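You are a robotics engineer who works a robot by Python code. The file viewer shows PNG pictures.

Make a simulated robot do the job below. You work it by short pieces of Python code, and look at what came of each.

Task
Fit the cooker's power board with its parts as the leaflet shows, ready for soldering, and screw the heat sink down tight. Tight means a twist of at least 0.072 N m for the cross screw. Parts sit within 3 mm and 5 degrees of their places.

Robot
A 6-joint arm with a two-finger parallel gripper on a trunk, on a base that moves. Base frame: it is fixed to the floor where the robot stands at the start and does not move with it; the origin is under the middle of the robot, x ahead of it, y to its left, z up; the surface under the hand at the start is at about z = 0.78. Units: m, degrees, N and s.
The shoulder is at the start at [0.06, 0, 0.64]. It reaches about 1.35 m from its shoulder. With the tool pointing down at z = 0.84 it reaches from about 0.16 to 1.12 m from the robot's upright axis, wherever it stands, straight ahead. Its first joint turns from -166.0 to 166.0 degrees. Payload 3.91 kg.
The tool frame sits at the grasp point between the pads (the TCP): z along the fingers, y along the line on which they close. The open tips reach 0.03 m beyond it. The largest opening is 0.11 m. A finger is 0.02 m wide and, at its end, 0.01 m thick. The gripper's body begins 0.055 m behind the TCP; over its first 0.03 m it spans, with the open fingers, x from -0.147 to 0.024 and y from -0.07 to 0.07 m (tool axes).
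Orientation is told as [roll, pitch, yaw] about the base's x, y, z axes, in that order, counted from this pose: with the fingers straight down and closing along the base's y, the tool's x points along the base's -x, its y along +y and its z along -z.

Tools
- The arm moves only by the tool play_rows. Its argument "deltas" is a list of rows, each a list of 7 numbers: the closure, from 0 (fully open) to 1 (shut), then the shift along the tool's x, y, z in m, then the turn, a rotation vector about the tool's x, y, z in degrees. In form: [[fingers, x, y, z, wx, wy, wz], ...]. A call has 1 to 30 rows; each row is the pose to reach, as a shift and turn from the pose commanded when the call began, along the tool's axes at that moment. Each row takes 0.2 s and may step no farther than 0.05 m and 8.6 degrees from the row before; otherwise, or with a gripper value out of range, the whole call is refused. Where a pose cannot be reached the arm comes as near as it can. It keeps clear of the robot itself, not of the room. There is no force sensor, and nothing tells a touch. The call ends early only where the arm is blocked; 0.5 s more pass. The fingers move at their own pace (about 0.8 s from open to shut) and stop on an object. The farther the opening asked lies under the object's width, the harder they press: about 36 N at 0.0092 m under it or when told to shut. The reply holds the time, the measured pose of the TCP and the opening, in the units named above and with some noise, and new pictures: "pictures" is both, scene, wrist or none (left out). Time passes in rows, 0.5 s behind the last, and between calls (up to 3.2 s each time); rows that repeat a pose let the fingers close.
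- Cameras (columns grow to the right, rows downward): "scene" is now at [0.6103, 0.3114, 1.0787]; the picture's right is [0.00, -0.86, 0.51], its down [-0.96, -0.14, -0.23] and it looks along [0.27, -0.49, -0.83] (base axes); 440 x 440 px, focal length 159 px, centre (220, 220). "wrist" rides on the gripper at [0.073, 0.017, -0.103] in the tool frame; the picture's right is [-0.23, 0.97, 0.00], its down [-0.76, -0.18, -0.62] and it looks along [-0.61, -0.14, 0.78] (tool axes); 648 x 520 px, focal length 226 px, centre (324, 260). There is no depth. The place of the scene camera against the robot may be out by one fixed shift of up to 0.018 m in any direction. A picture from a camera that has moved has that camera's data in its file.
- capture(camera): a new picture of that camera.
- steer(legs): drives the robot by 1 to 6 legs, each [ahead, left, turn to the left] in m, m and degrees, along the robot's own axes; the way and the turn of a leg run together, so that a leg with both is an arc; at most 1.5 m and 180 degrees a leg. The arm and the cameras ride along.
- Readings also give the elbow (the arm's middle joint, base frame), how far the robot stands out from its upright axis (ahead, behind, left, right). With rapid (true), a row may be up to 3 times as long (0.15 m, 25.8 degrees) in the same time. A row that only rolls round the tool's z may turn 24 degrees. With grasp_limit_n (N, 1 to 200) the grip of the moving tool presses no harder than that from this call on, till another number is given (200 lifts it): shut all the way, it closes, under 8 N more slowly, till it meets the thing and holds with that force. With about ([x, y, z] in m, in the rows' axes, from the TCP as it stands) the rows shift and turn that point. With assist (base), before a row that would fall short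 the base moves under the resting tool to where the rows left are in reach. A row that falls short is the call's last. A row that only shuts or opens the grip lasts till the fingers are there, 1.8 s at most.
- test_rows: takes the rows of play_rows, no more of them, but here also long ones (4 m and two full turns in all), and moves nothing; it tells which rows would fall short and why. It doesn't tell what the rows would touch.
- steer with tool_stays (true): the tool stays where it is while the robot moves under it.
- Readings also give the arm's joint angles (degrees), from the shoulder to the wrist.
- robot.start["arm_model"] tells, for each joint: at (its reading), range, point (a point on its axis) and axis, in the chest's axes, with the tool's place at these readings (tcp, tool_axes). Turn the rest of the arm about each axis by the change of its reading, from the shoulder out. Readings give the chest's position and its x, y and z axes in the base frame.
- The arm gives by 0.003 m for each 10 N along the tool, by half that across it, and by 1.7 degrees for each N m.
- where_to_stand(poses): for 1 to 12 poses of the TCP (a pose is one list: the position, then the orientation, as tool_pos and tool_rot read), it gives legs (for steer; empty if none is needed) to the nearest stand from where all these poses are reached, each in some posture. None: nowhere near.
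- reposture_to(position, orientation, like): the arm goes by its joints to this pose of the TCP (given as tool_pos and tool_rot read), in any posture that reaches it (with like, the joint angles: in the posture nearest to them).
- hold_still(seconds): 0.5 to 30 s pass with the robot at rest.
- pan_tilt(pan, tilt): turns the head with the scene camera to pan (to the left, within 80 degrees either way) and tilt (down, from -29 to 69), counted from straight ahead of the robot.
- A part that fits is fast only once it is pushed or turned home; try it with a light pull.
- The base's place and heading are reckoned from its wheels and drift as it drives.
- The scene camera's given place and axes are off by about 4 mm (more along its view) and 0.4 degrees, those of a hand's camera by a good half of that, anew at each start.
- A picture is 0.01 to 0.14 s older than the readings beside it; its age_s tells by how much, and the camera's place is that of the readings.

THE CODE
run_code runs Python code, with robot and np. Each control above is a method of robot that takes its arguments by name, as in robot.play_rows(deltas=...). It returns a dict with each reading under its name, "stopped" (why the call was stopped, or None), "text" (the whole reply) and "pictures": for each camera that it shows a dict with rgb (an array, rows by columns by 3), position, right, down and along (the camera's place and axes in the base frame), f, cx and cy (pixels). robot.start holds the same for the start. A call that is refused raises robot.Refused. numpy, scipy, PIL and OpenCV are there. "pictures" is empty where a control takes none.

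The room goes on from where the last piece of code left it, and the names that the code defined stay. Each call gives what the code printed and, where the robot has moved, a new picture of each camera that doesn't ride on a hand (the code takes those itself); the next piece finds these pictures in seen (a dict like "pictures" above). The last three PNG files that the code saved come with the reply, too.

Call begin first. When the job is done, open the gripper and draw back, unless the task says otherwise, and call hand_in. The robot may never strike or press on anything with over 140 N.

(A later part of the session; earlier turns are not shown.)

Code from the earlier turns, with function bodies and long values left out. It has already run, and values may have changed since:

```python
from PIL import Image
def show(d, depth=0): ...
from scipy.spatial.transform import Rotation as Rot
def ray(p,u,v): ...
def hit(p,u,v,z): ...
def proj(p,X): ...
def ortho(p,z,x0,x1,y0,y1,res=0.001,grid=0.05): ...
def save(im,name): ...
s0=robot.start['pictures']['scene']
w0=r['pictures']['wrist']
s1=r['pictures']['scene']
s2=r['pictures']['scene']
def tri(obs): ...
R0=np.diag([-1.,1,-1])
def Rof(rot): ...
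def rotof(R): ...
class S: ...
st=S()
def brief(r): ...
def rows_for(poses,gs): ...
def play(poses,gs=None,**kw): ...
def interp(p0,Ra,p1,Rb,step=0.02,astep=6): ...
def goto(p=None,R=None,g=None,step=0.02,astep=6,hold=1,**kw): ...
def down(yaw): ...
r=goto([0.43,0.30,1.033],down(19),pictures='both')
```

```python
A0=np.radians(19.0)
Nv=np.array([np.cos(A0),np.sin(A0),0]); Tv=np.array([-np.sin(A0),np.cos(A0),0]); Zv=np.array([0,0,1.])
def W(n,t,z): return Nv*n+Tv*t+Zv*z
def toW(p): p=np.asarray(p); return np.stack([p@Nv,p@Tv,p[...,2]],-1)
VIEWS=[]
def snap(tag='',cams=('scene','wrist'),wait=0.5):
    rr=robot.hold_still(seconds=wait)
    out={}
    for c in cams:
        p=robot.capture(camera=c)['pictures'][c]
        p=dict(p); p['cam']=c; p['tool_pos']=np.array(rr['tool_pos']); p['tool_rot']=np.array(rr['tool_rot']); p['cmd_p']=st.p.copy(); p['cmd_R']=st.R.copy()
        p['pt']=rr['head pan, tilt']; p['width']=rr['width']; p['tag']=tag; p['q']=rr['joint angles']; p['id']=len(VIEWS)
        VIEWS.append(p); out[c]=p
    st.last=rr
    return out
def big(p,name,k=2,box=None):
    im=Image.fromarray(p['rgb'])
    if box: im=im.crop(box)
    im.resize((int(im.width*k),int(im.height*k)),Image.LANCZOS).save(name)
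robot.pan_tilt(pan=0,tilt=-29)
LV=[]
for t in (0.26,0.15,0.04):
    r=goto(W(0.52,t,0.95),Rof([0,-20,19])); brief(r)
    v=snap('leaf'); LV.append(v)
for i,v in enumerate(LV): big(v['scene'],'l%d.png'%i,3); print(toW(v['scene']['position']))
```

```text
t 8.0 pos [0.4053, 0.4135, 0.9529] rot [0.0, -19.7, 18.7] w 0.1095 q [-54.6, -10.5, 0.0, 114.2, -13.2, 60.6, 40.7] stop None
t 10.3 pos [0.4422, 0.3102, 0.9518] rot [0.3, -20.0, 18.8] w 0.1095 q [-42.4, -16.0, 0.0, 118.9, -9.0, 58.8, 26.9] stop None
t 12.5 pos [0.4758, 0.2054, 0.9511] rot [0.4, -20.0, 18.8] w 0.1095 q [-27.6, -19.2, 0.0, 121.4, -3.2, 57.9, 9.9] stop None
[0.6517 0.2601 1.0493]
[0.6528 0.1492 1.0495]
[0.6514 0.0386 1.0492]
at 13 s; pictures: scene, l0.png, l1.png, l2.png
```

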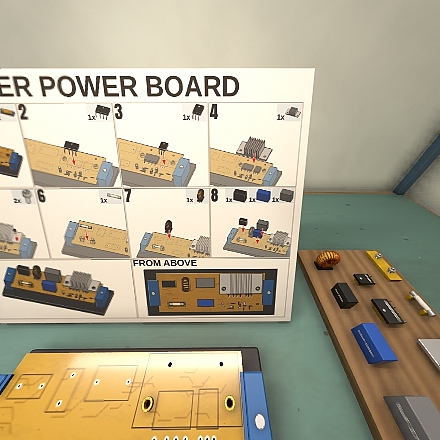

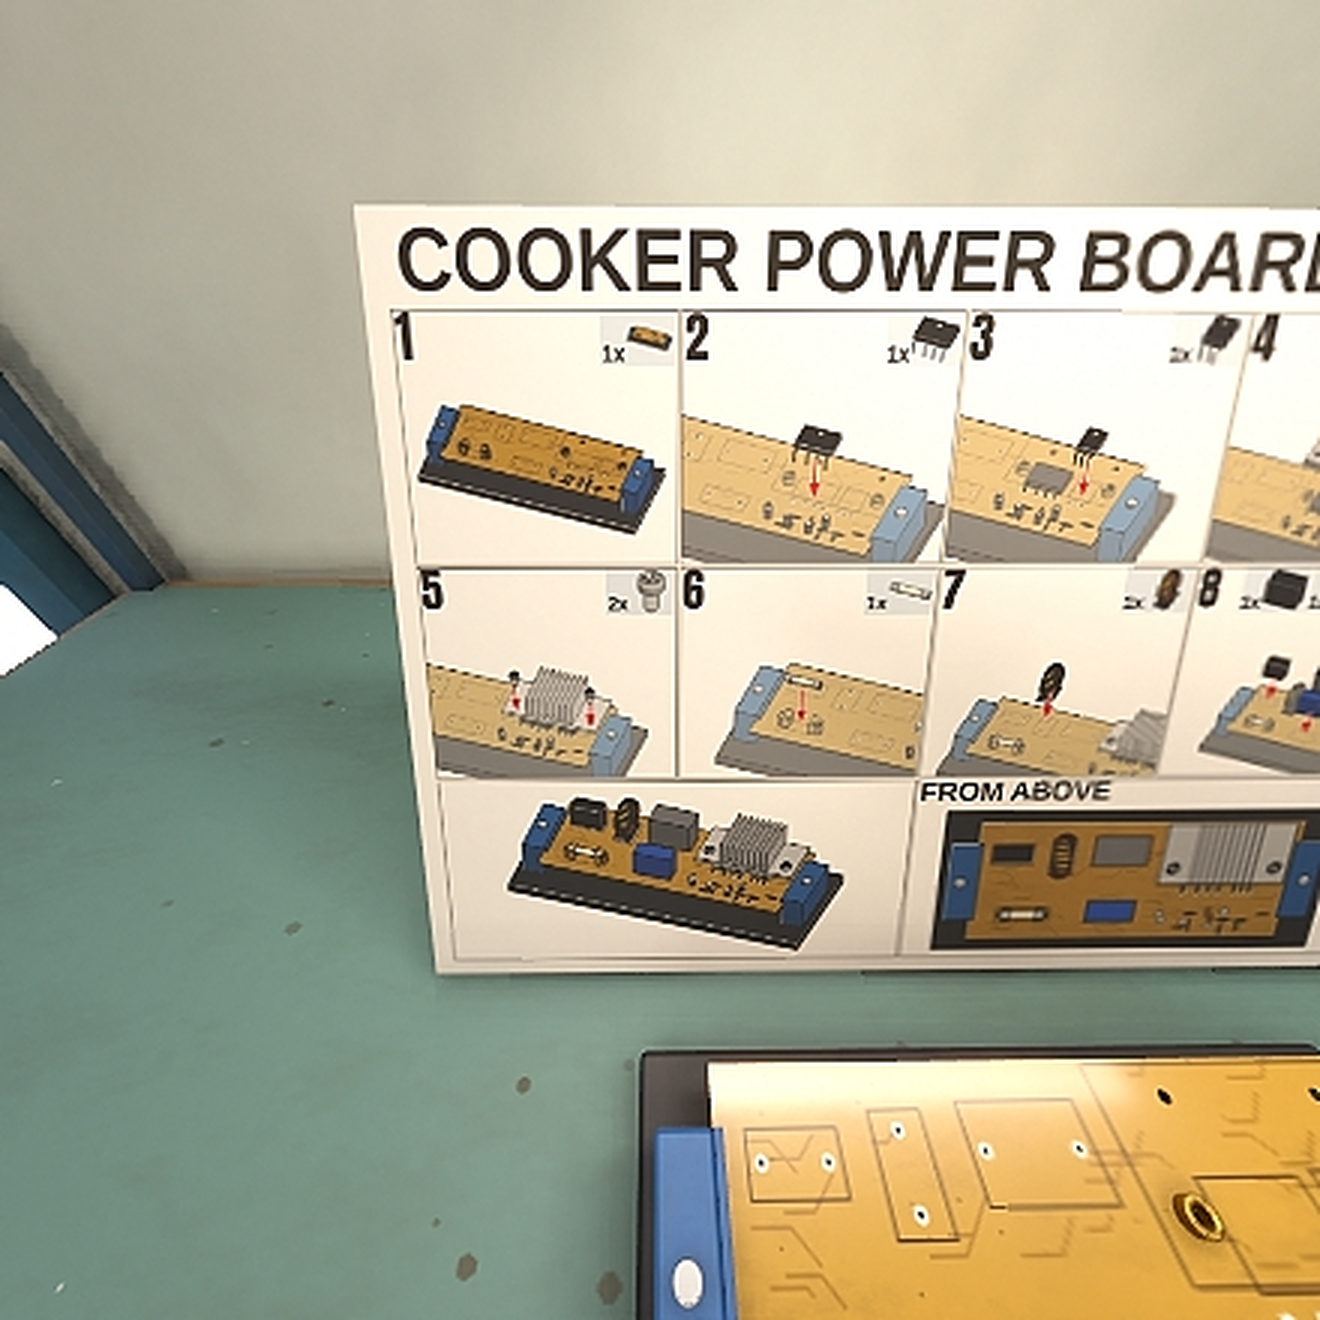

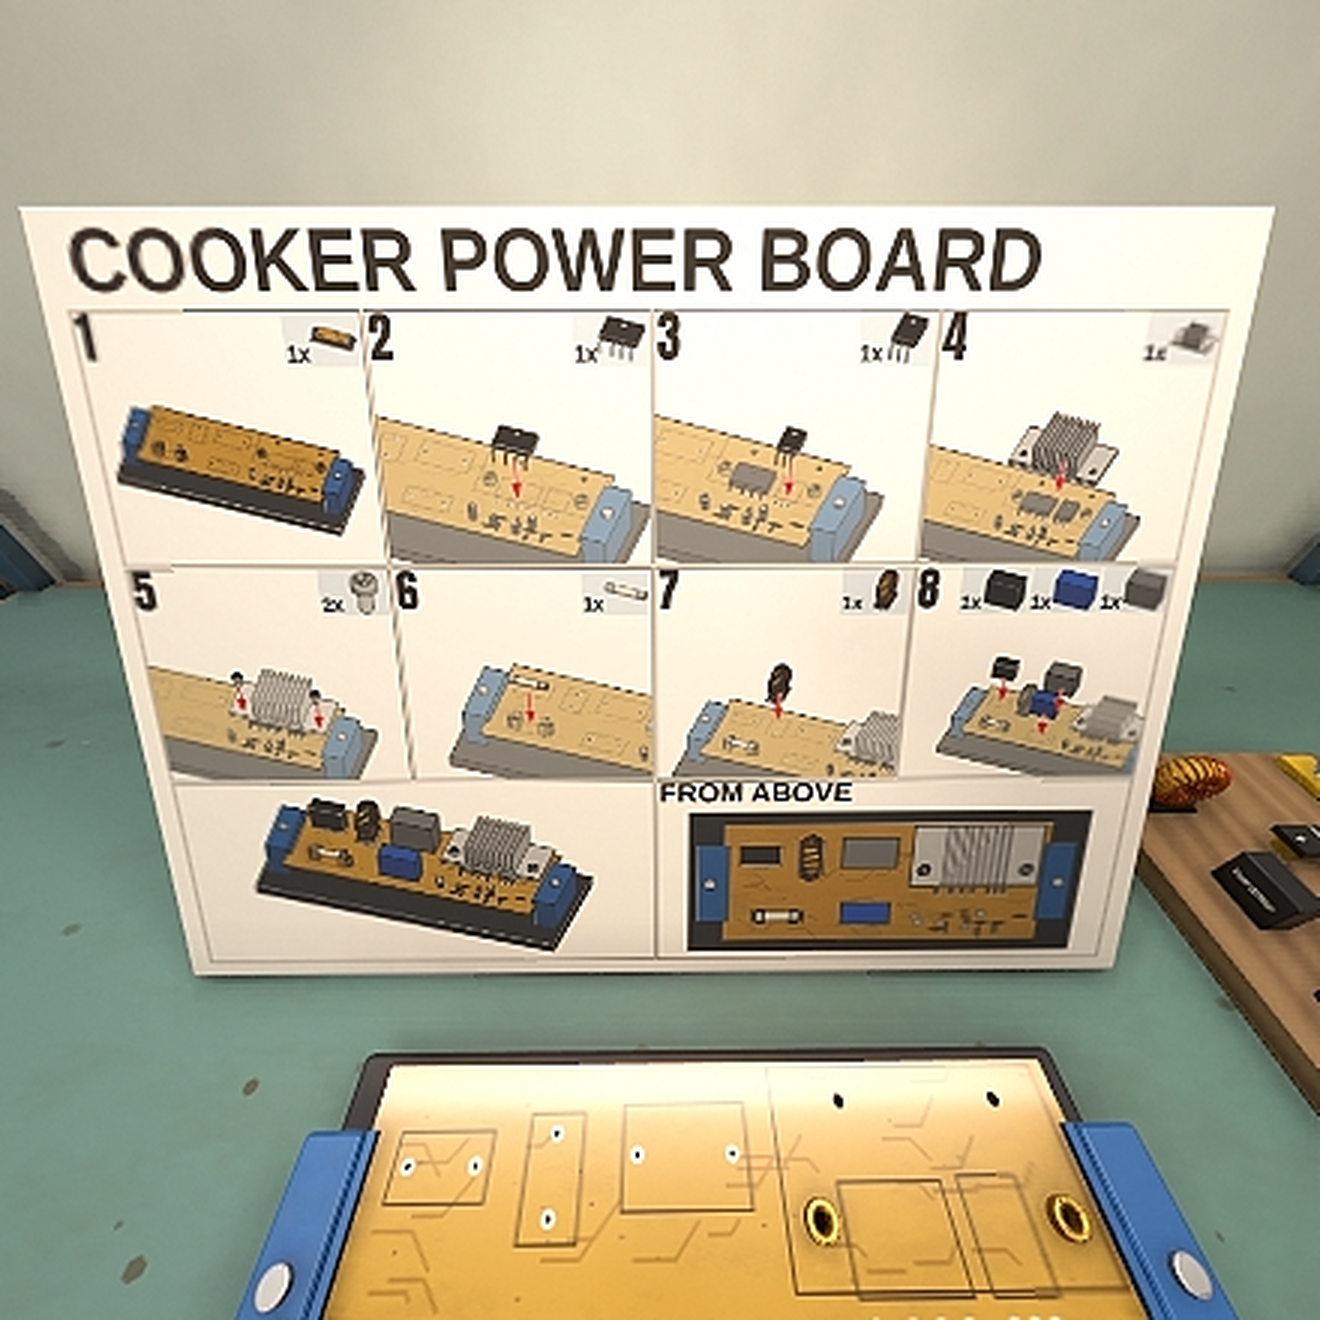

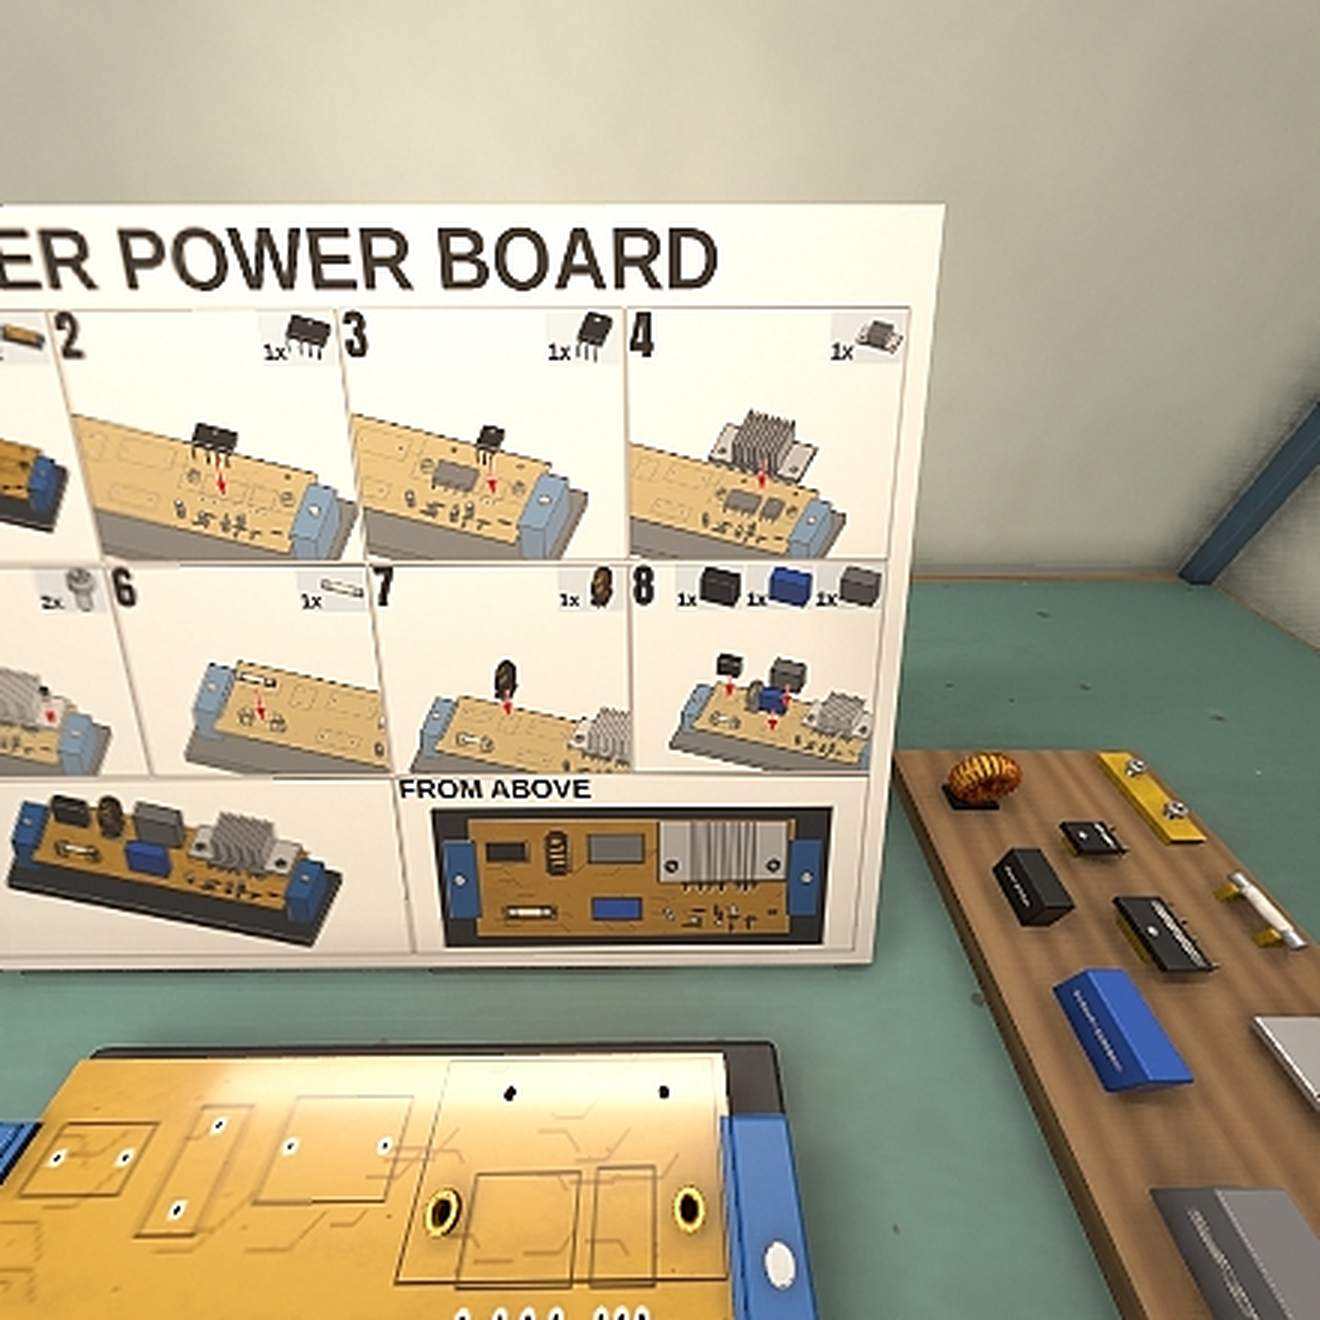

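```python
for v in LV:
    p=v['scene']; print(p['tool_pos']-p['cmd_p'], p['tool_rot'])
r=goto(W(0.50,0.04,0.97),down(19))
robot.pan_tilt(pan=0,tilt=0)
BV=[]
for n,t,z in ((0.50,0.05,0.93),(0.50,0.13,0.93),(0.50,0.21,0.93)):
    r=goto(W(n,t,z),down(19)); brief(r)
    v=snap('board',wait=1.0); BV.append(v); p=v['scene']; print(p['tool_pos']-p['cmd_p'], p['tool_rot'],toW(p['position']))
big(BV[0]['scene'],'l0.png',3); big(BV[2]['scene'],'l1.png',3); big(BV[1]['wrist'],'l2.png',2)
```

```text
[-0.002  -0.0011  0.0024] [ -0.1 -20.1  18.8]
[-0.0007 -0.0009  0.0017] [  0.2 -20.   18.8]
[-0.0028 -0.0022  0.0015] [  0.2 -20.   18.8]
t 16.7 pos [0.4551, 0.2095, 0.9315] rot [0.2, -0.1, 18.7] w 0.1095 q [-27.9, -13.9, 0.0, 118.0, 0.1, 75.7, 9.1] stop None
[-0.0013 -0.0007  0.0016] [ 0.2 -0.1 18.7] [0.6079 0.049  0.9524]
t 19.1 pos [0.4282, 0.2839, 0.9317] rot [0.1, -0.1, 18.7] w 0.1095 q [-37.8, -12.0, 0.0, 116.5, 0.0, 75.4, 19.0] stop None
[-0.0021 -0.002   0.0017] [ 0.2 -0.1 18.7] [0.6074 0.1292 0.9522]
t 21.4 pos [0.4022, 0.3616, 0.9324] rot [0.0, 0.0, 18.9] w 0.1095 q [-46.6, -8.9, 0.0, 113.6, -0.1, 75.1, 27.8] stop None
[-0.0023  0.0001  0.0023] [ 0.1 -0.1 18.9] [0.608  0.2099 0.9528]
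at 22 s; pictures: scene, l0.png, l1.png, l2.png
```

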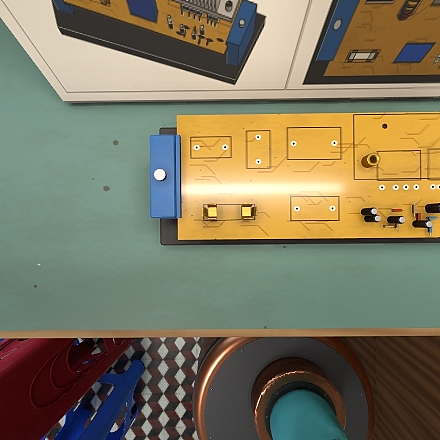

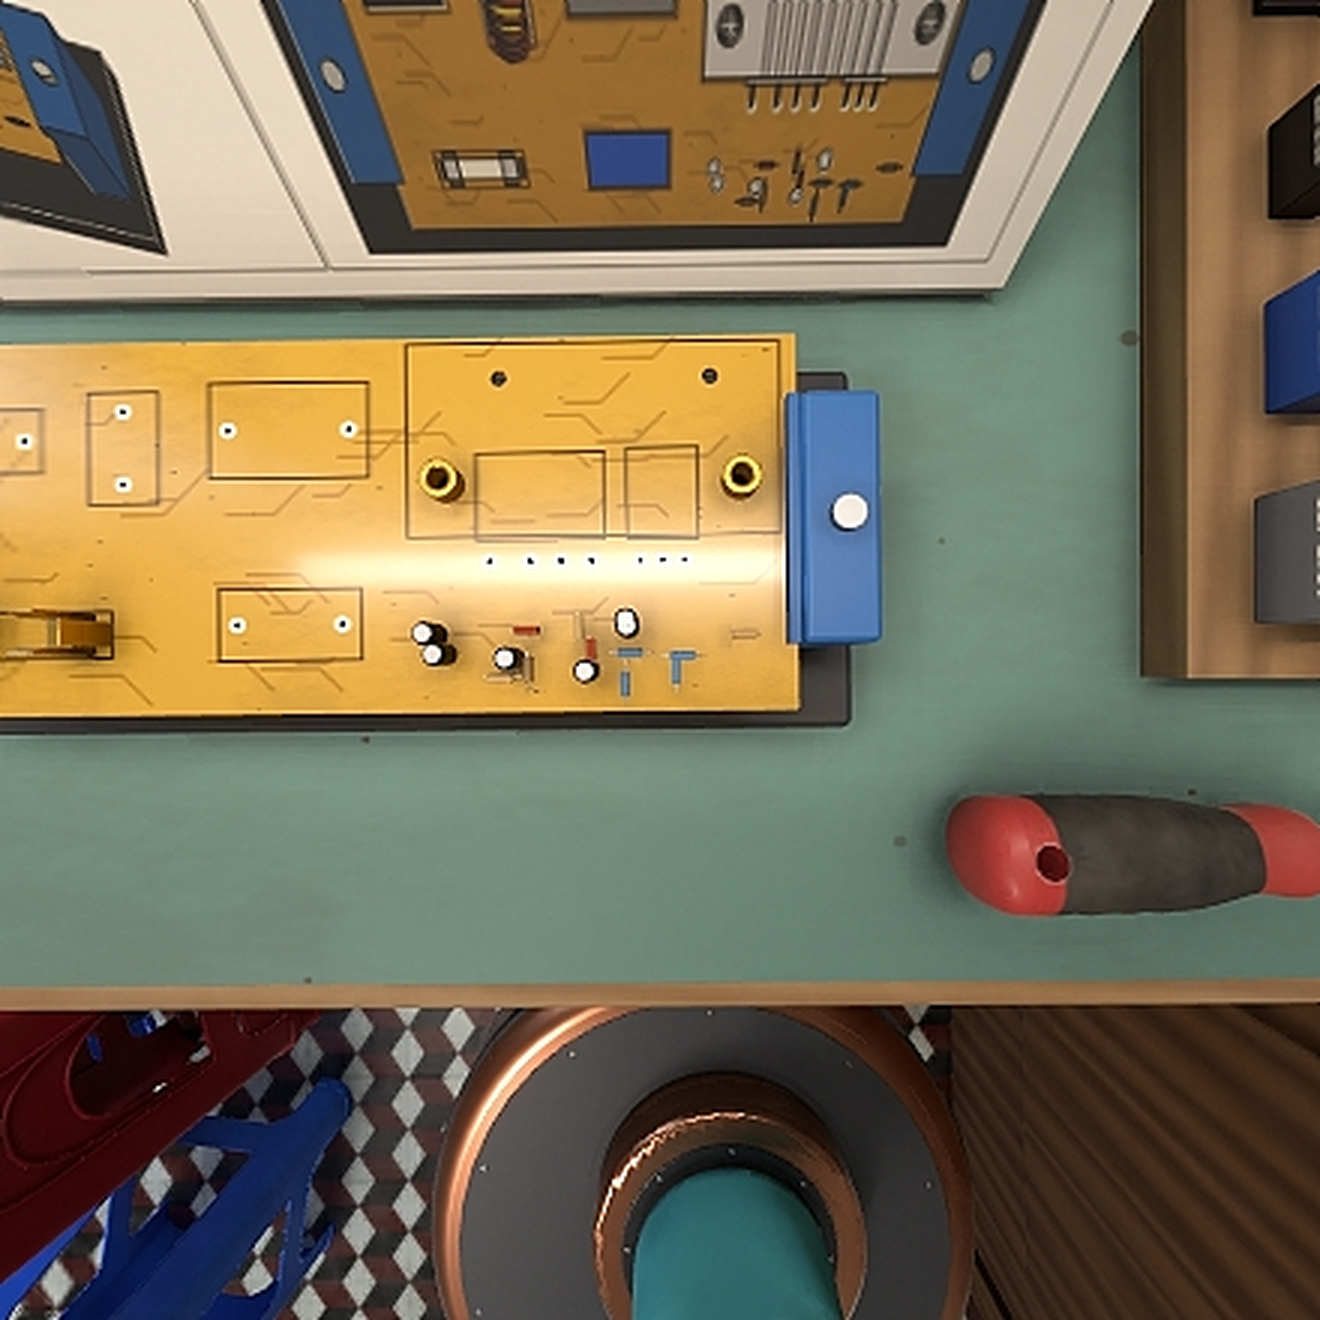

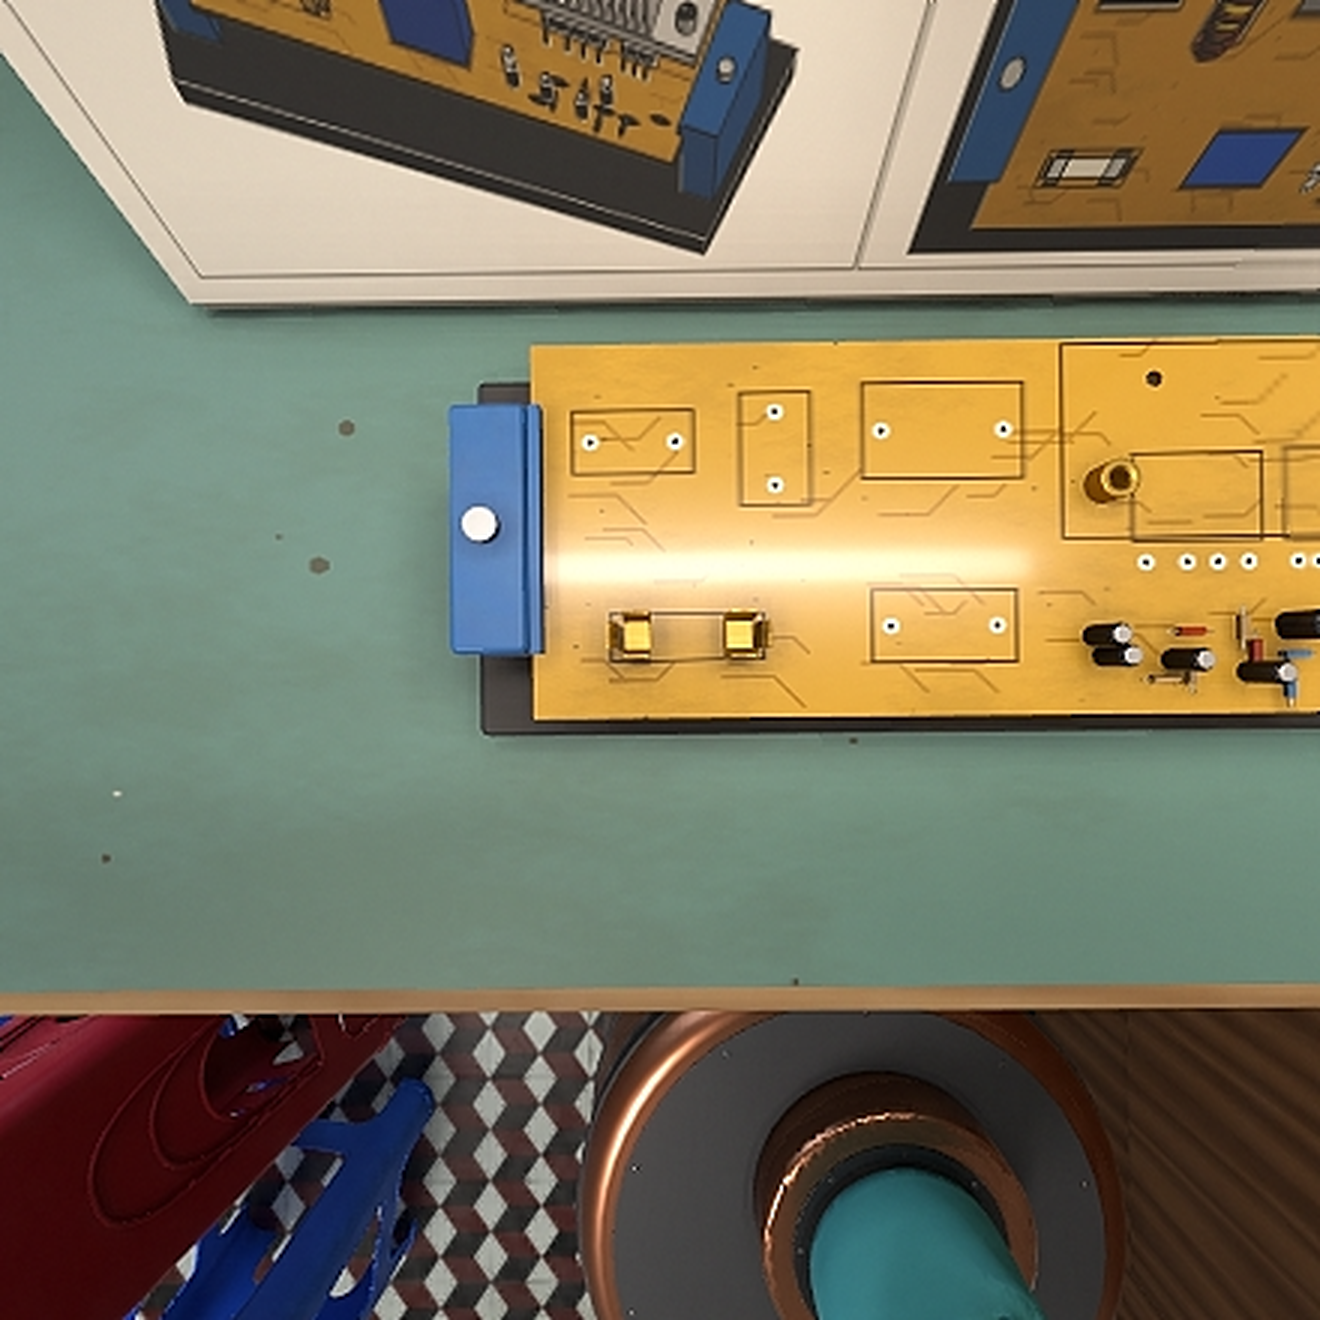

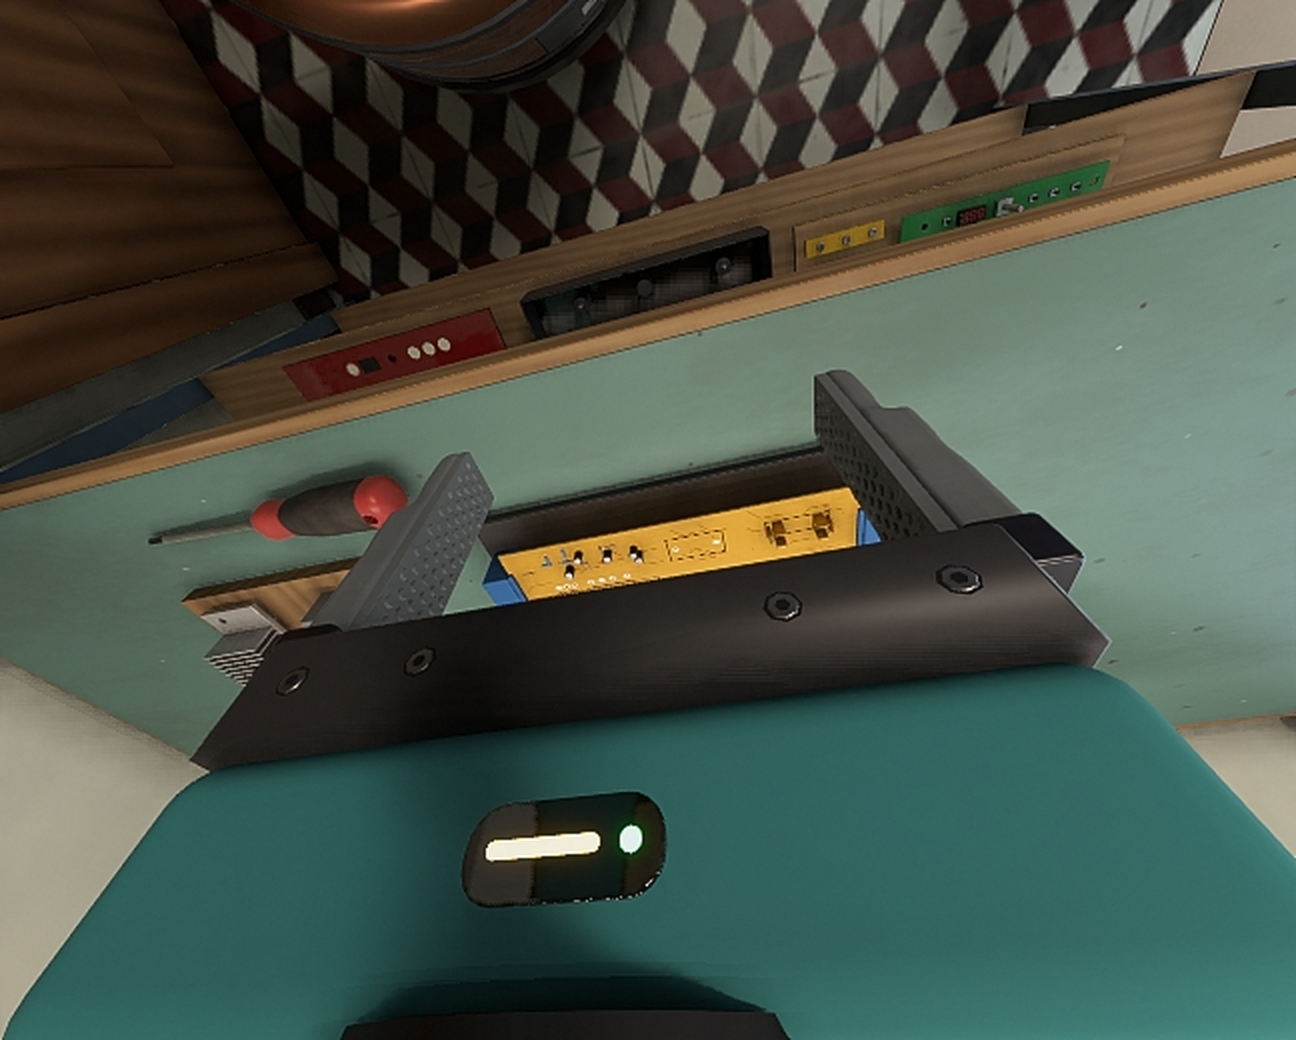

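```python
r=goto(W(0.47,-0.10,0.93),down(19),step=0.03)
TV=[]
for n,t,z in ((0.45,-0.19,0.91),(0.53,-0.20,0.91),(0.61,-0.20,0.91),(0.69,-0.20,0.91)):
    r=goto(W(n,t,z),down(19)); brief(r)
    v=snap('tray',wait=1.0); TV.append(v); p=v['scene']; print(p['tool_pos']-p['cmd_p'], p['tool_rot'],toW(p['position']))
big(TV[0]['scene'],'l0.png',3); big(TV[2]['scene'],'l1.png',3); big(TV[3]['scene'],'l2.png',3)
```

```text
t 27.5 pos [0.4872, -0.0341, 0.912] rot [0.1, -0.1, 18.9] w 0.1095 q [4.6, -15.5, 0.0, 121.4, 0.3, 73.9, -23.5] stop None
[-0.0002 -0.0013  0.0019] [ 0.1 -0.1 18.9] [ 0.558  -0.1907  0.932 ]
t 30.1 pos [0.5648, -0.0182, 0.9106] rot [0.1, 0.0, 18.9] w 0.1095 q [2.0, -7.8, 0.0, 114.8, 0.2, 72.9, -20.9] stop None
[-0.0013 -0.0018  0.0007] [ 0.1 -0.1 18.9] [ 0.638  -0.2007  0.9314]
t 32.3 pos [0.6394, 0.0085, 0.909] rot [0.1, 0.0, 18.9] w 0.1095 q [-0.8, -0.7, 0.0, 107.6, 0.2, 73.0, -18.1] stop None
[-0.0026 -0.0011 -0.0008] [ 0.1 -0.1 18.9] [ 0.7172 -0.2009  0.9314]
t 34.6 pos [0.7154, 0.0354, 0.9108] rot [0.1, 0.0, 18.9] w 0.1095 q [-3.0, 6.5, 0.0, 99.2, 0.2, 74.1, -15.9] stop None
[-0.0021 -0.0001  0.0004] [ 0.1 -0.1 18.9] [ 0.7976 -0.201   0.932 ]
at 36 s; pictures: scene, l0.png, l1.png, l2.png
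```

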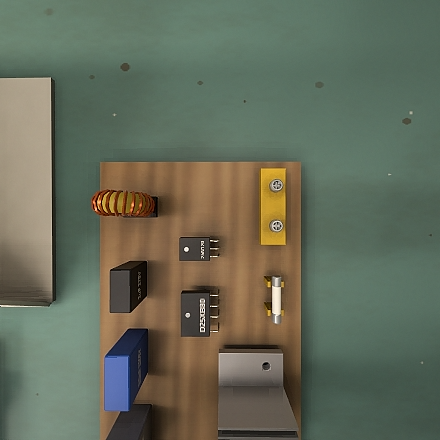

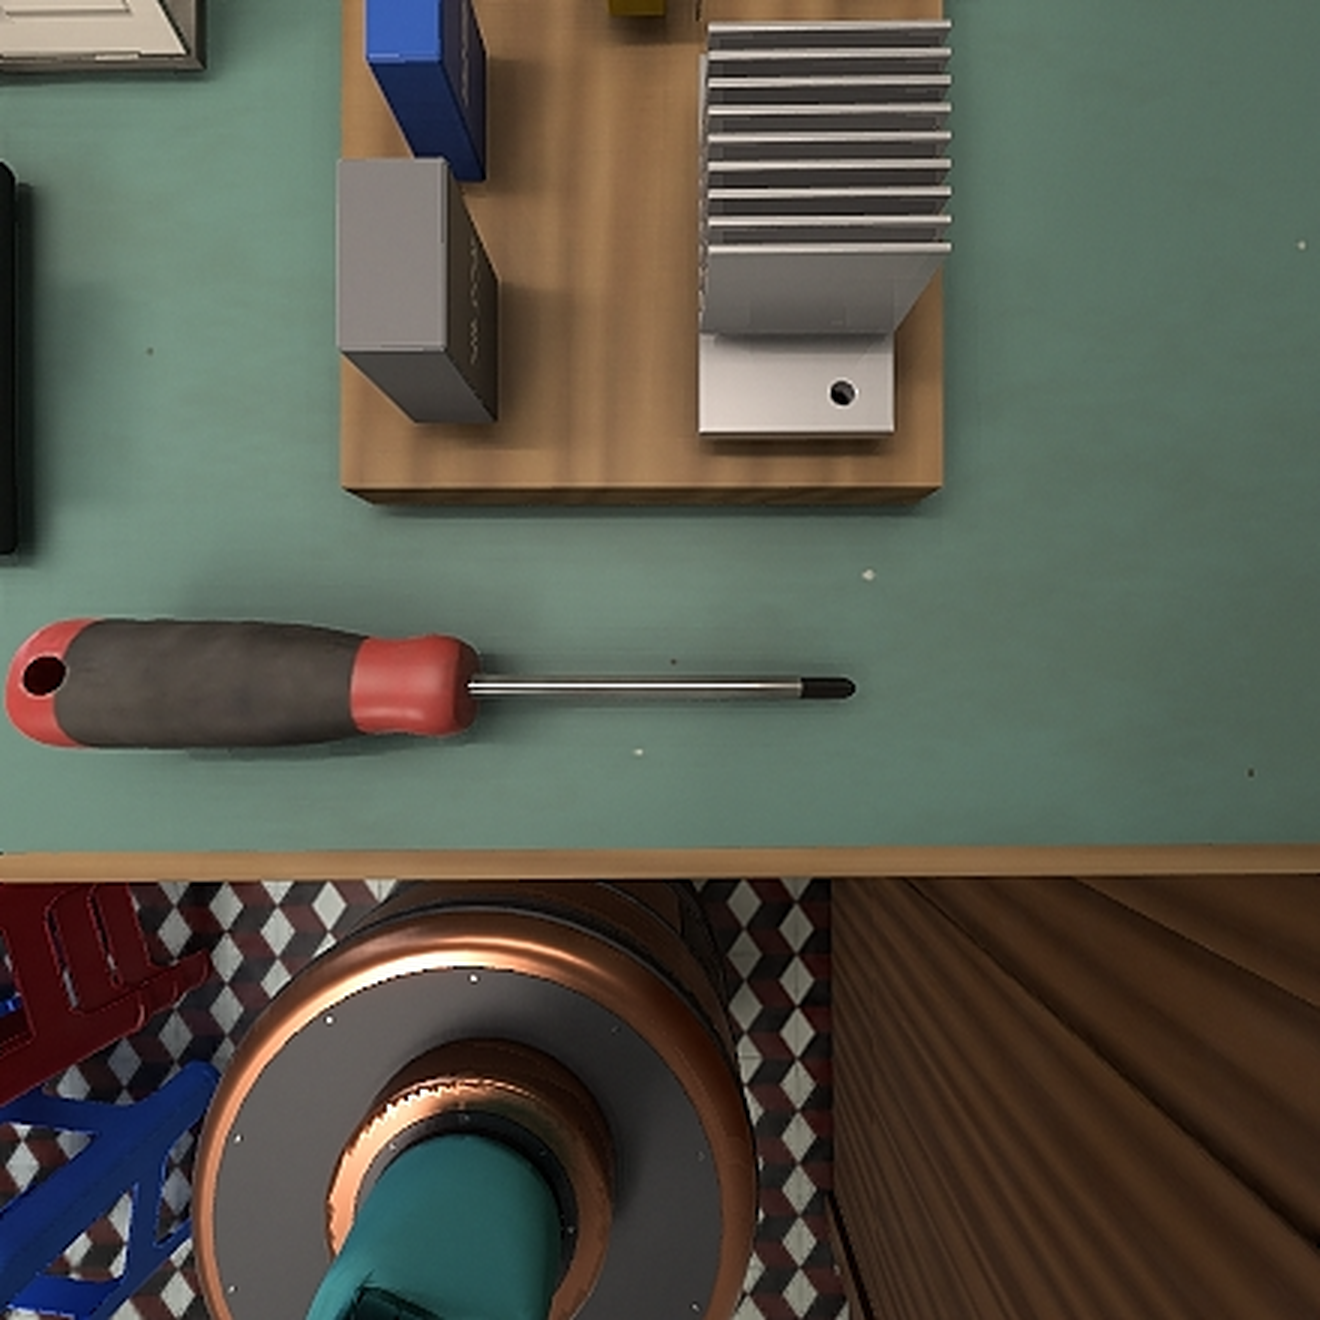

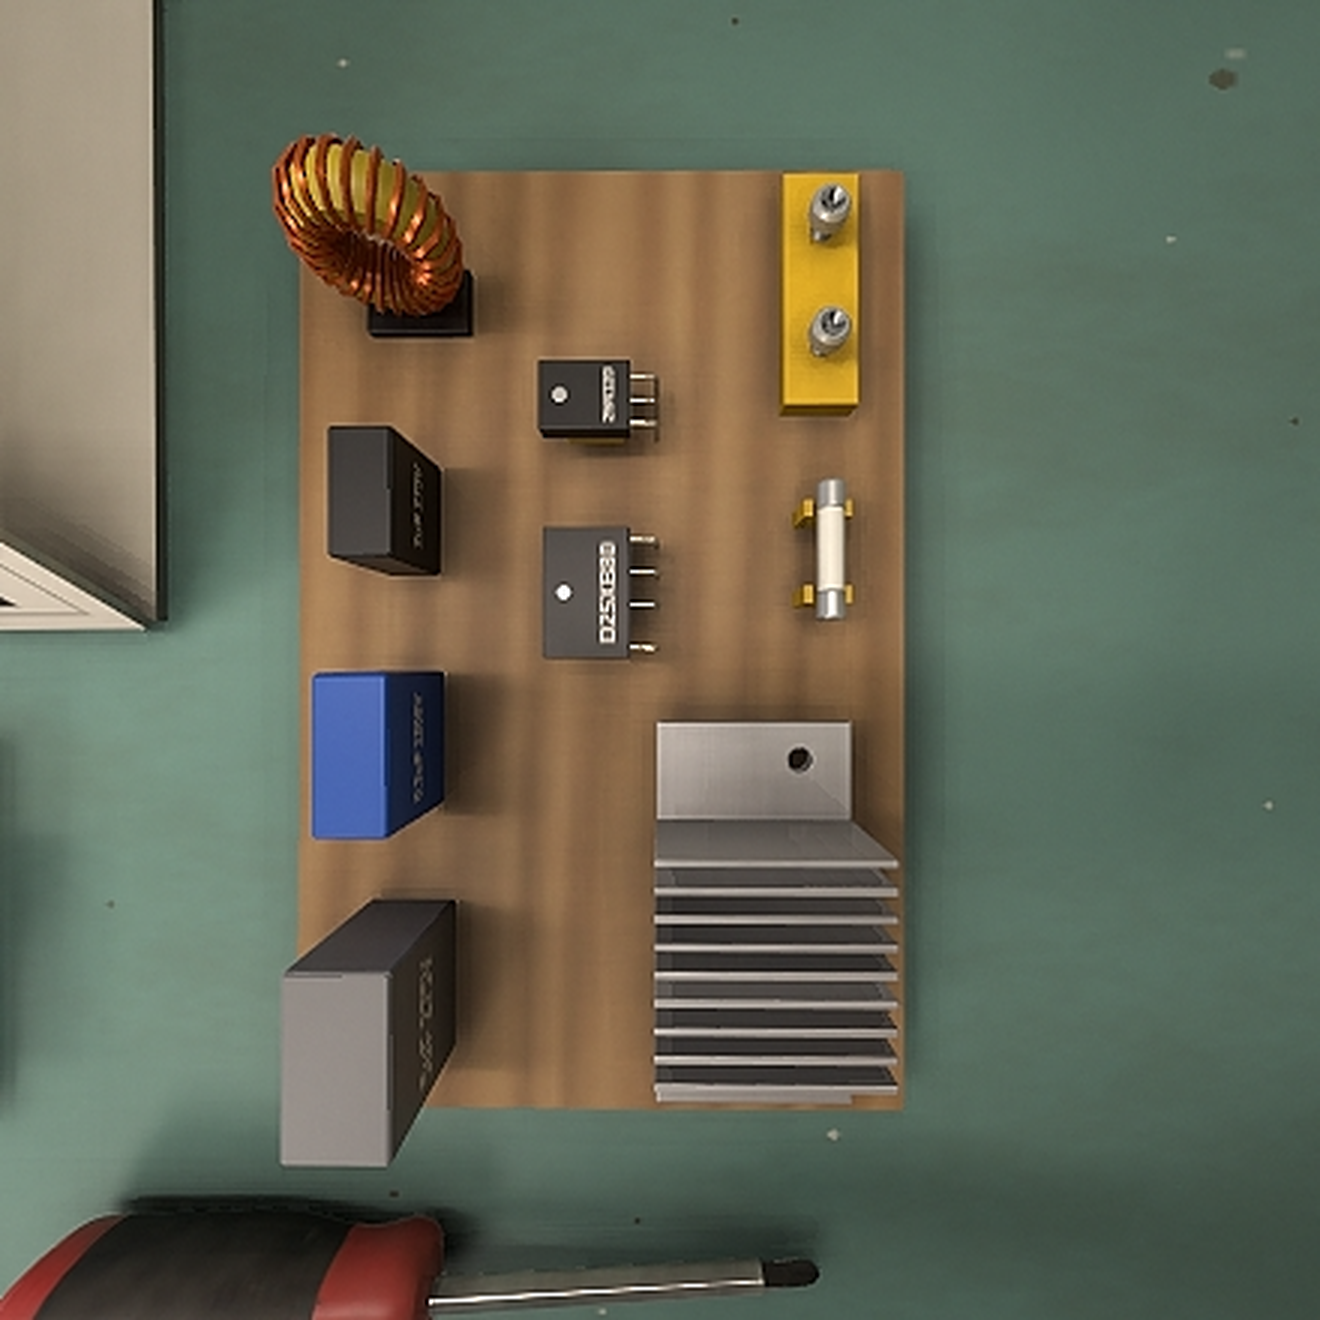

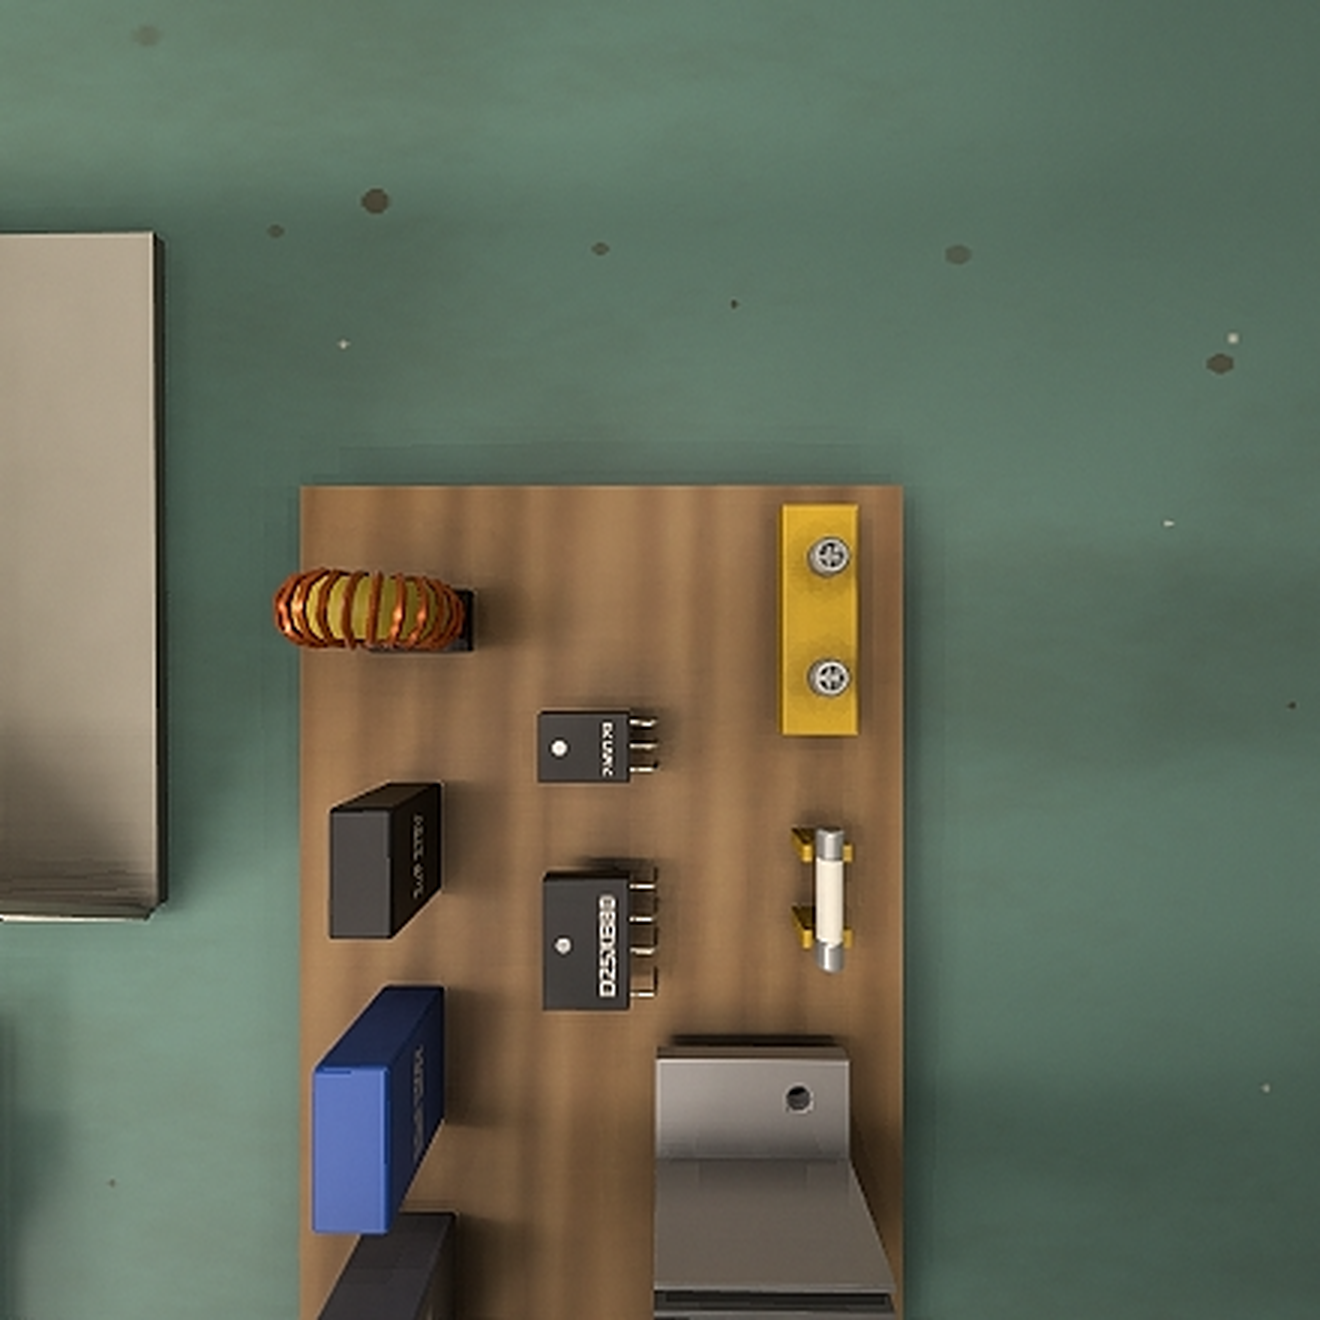

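```python
r=goto(W(0.56,-0.20,1.0),down(19),step=0.03)
out=[]
for tl in (20,40):
    r=robot.pan_tilt(pan=0,tilt=tl); v=snap('head'); p=v['scene']
    print(r['head pan, tilt'], st.R.T@(p['position']-st.p), st.R.T@p['along'], r['stands out'], r['stopped'])
    out.append(p)
big(out[0],'l0.png',2); big(out[1],'l1.png',2)
```

```text
[0.0, 20.0] [-0.0699 -0.0005 -0.0195] [0.341  0.0042 0.94  ] [0.714, 0.305, 0.305, 0.305] None
[0.0, 30.0] [-0.0508 -0.0004 -0.0236] [0.4996 0.0045 0.8663] [0.709, 0.305, 0.305, 0.305] None
at 41 s; pictures: scene, l0.png, l1.png
```

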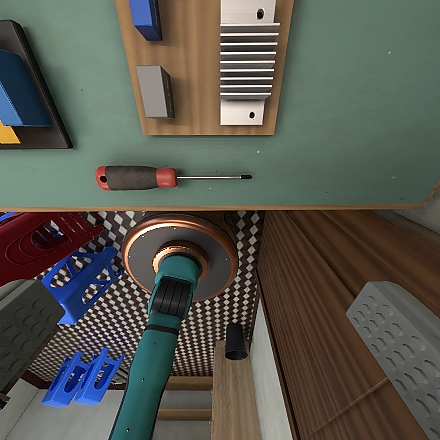

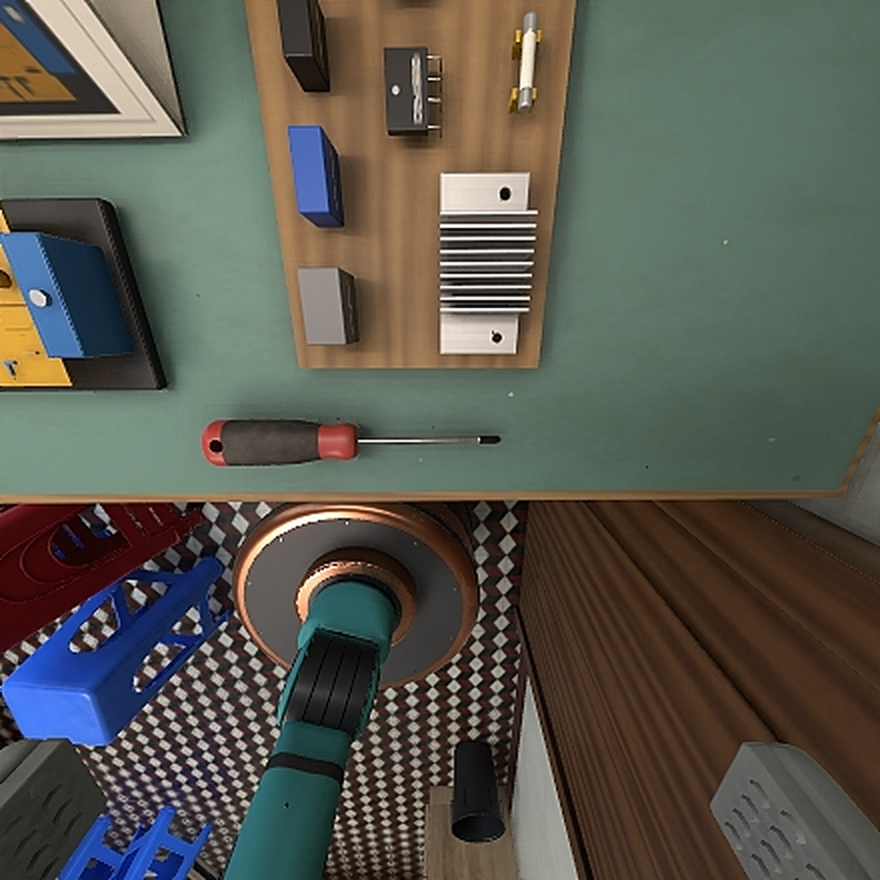

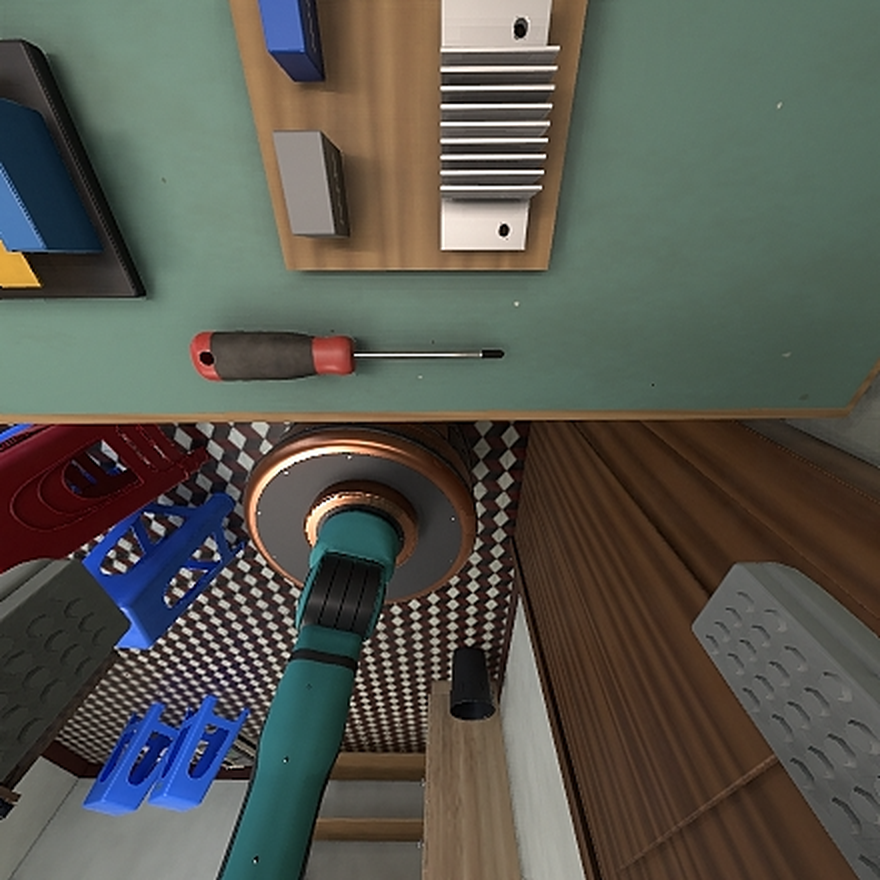

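```python
a,b,c=[v['scene'] for v in LV]
for nm,ob in dict(TL=[(a,354/3,205/3),(b,20/3,207/3)],TR=[(b,1275/3,207/3),(c,945/3,204/3)],BL=[(a,436/3,973/3),(b,195/3,974/3)],BR=[(b,1113/3,968/3),(c,873/3,963/3)]).items():
    X,res=tri(ob); print(nm,toW(X),res)
# wrist camera in tool frame
def camR(p): return np.stack([p['right'],p['down'],p['along']],1)
Ms=[];ts=[]
for p in VIEWS:
    if p['cam']=='wrist':
        R=Rof(p['tool_rot']); Ms.append(R.T@camR(p)); ts.append(R.T@(p['position']-p['tool_pos']))
        print(ts[-1], p['cmd_R'].T@(p['position']-p['cmd_p']), Rot.from_matrix(Ms[-1]).as_euler('xyz',degrees=True))
p=robot.start['pictures']['wrist']; R=Rof(robot.start['tool_rot']); print(R.T@(p['position']-robot.start['tool_pos']))
for i in range(6):
    rr=robot.hold_still(seconds=1.0); p=robot.capture(camera='wrist')['pictures']['wrist']; print(rr['tool_pos'],rr['tool_rot'],p['position'],p['along'],rr['joint angles'],rr['chest position'])
```

```text
TL [0.8715 0.3613 1.0583] [array([0. , 0.1]), array([-0.1, -0.1])]
TR [ 0.8727 -0.0577  1.058 ] [array([ 0.3, -0.5]), array([-0.1,  0.4])]
BL [0.7214 0.3618 0.7984] [array([ 0.1, -0.3]), array([-0.1,  0.3])]
BR [ 0.7239 -0.0601  0.7969] [array([-0.1, -0.3]), array([0.1, 0.4])]
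[ 0.0725  0.0183 -0.1016] [ 0.074   0.0184 -0.1045] [-38.5581  -0.0373 103.1509]
[ 0.0735  0.0188 -0.1028] [ 0.0738  0.0182 -0.1047] [-38.5733  -0.0378 103.1027]
[ 0.0734  0.0178 -0.1031] [ 0.076   0.0166 -0.1057] [-38.6519  -0.0298 103.0308]
[ 0.0735  0.0164 -0.1029] [ 0.075   0.0162 -0.1044] [-38.5459   0.0657 103.1051]
[ 0.0739  0.0179 -0.1016] [ 0.0767  0.0168 -0.1032] [-38.6085   0.0564 103.059 ]
[ 0.0732  0.0168 -0.1018] [ 0.0755  0.0176 -0.104 ] [-38.5098   0.1404 103.1996]
[ 0.0737  0.0186 -0.1016] [ 0.0745  0.0175 -0.1034] [-38.5449   0.1036 103.2511]
[ 0.0733  0.018  -0.102 ] [ 0.0753  0.0167 -0.1026] [-38.4546   0.0996 103.1331]
[ 0.0731  0.0169 -0.1039] [ 0.076   0.0167 -0.103 ] [-38.4854   0.1331 103.253 ]
[ 0.0727  0.0166 -0.1034] [ 0.0749  0.0171 -0.1037] [-38.3976   0.0991 103.2289]
[ 0.072   0.0169 -0.1033] [ 0.0737  0.017  -0.1037] [-38.5147   0.0663 103.2701]
[ 0.072   0.0169 -0.1034] [ 0.0737  0.017  -0.1037] [-38.5164   0.0661 103.2699]
[ 0.0741  0.0175 -0.1033]
[0.5931, -0.0071, 1.0005] [0.1, -0.1, 18.9] [ 0.5194 -0.0147  1.1037] [ 0.6205  0.0637 -0.7816] [0.9, -6.2, 0.0, 103.8, 0.2, 82.2, -19.7] [0.0617, 0.0003, 0.6391]
[0.5931, -0.0071, 1.0004] [0.1, -0.1, 18.9] [ 0.5194 -0.0147  1.1037] [ 0.6205  0.0637 -0.7816] [0.9, -6.2, 0.0, 103.8, 0.2, 82.2, -19.7] [0.0617, 0.0003, 0.6391]
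[0.5931, -0.0071, 1.0005] [0.1, -0.1, 18.9] [ 0.5194 -0.0147  1.1037] [ 0.6205  0.0637 -0.7816] [0.9, -6.2, 0.0, 103.8, 0.2, 82.2, -19.7] [0.0617, 0.0003, 0.6391]
[0.5931, -0.0071, 1.0005] [0.1, -0.1, 18.9] [ 0.5194 -0.0147  1.1037] [ 0.6205  0.0637 -0.7816] [0.9, -6.2, 0.0, 103.8, 0.2, 82.2, -19.7] [0.0617, 0.0003, 0.6391]
[0.5931, -0.0071, 1.0005] [0.1, -0.1, 18.9] [ 0.5194 -0.0147  1.1037] [ 0.6205  0.0637 -0.7816] [0.9, -6.2, 0.0, 103.8, 0.2, 82.2, -19.7] [0.0617, 0.0003, 0.6391]
[0.5931, -0.0071, 1.0005] [0.1, -0.1, 18.9] [ 0.5194 -0.0147  1.1037] [ 0.6205  0.0637 -0.7816] [0.9, -6.2, 0.0, 103.8, 0.2, 82.2, -19.7] [0.0617, 0.0003, 0.6391]
at 47 s; pictures: scene
```

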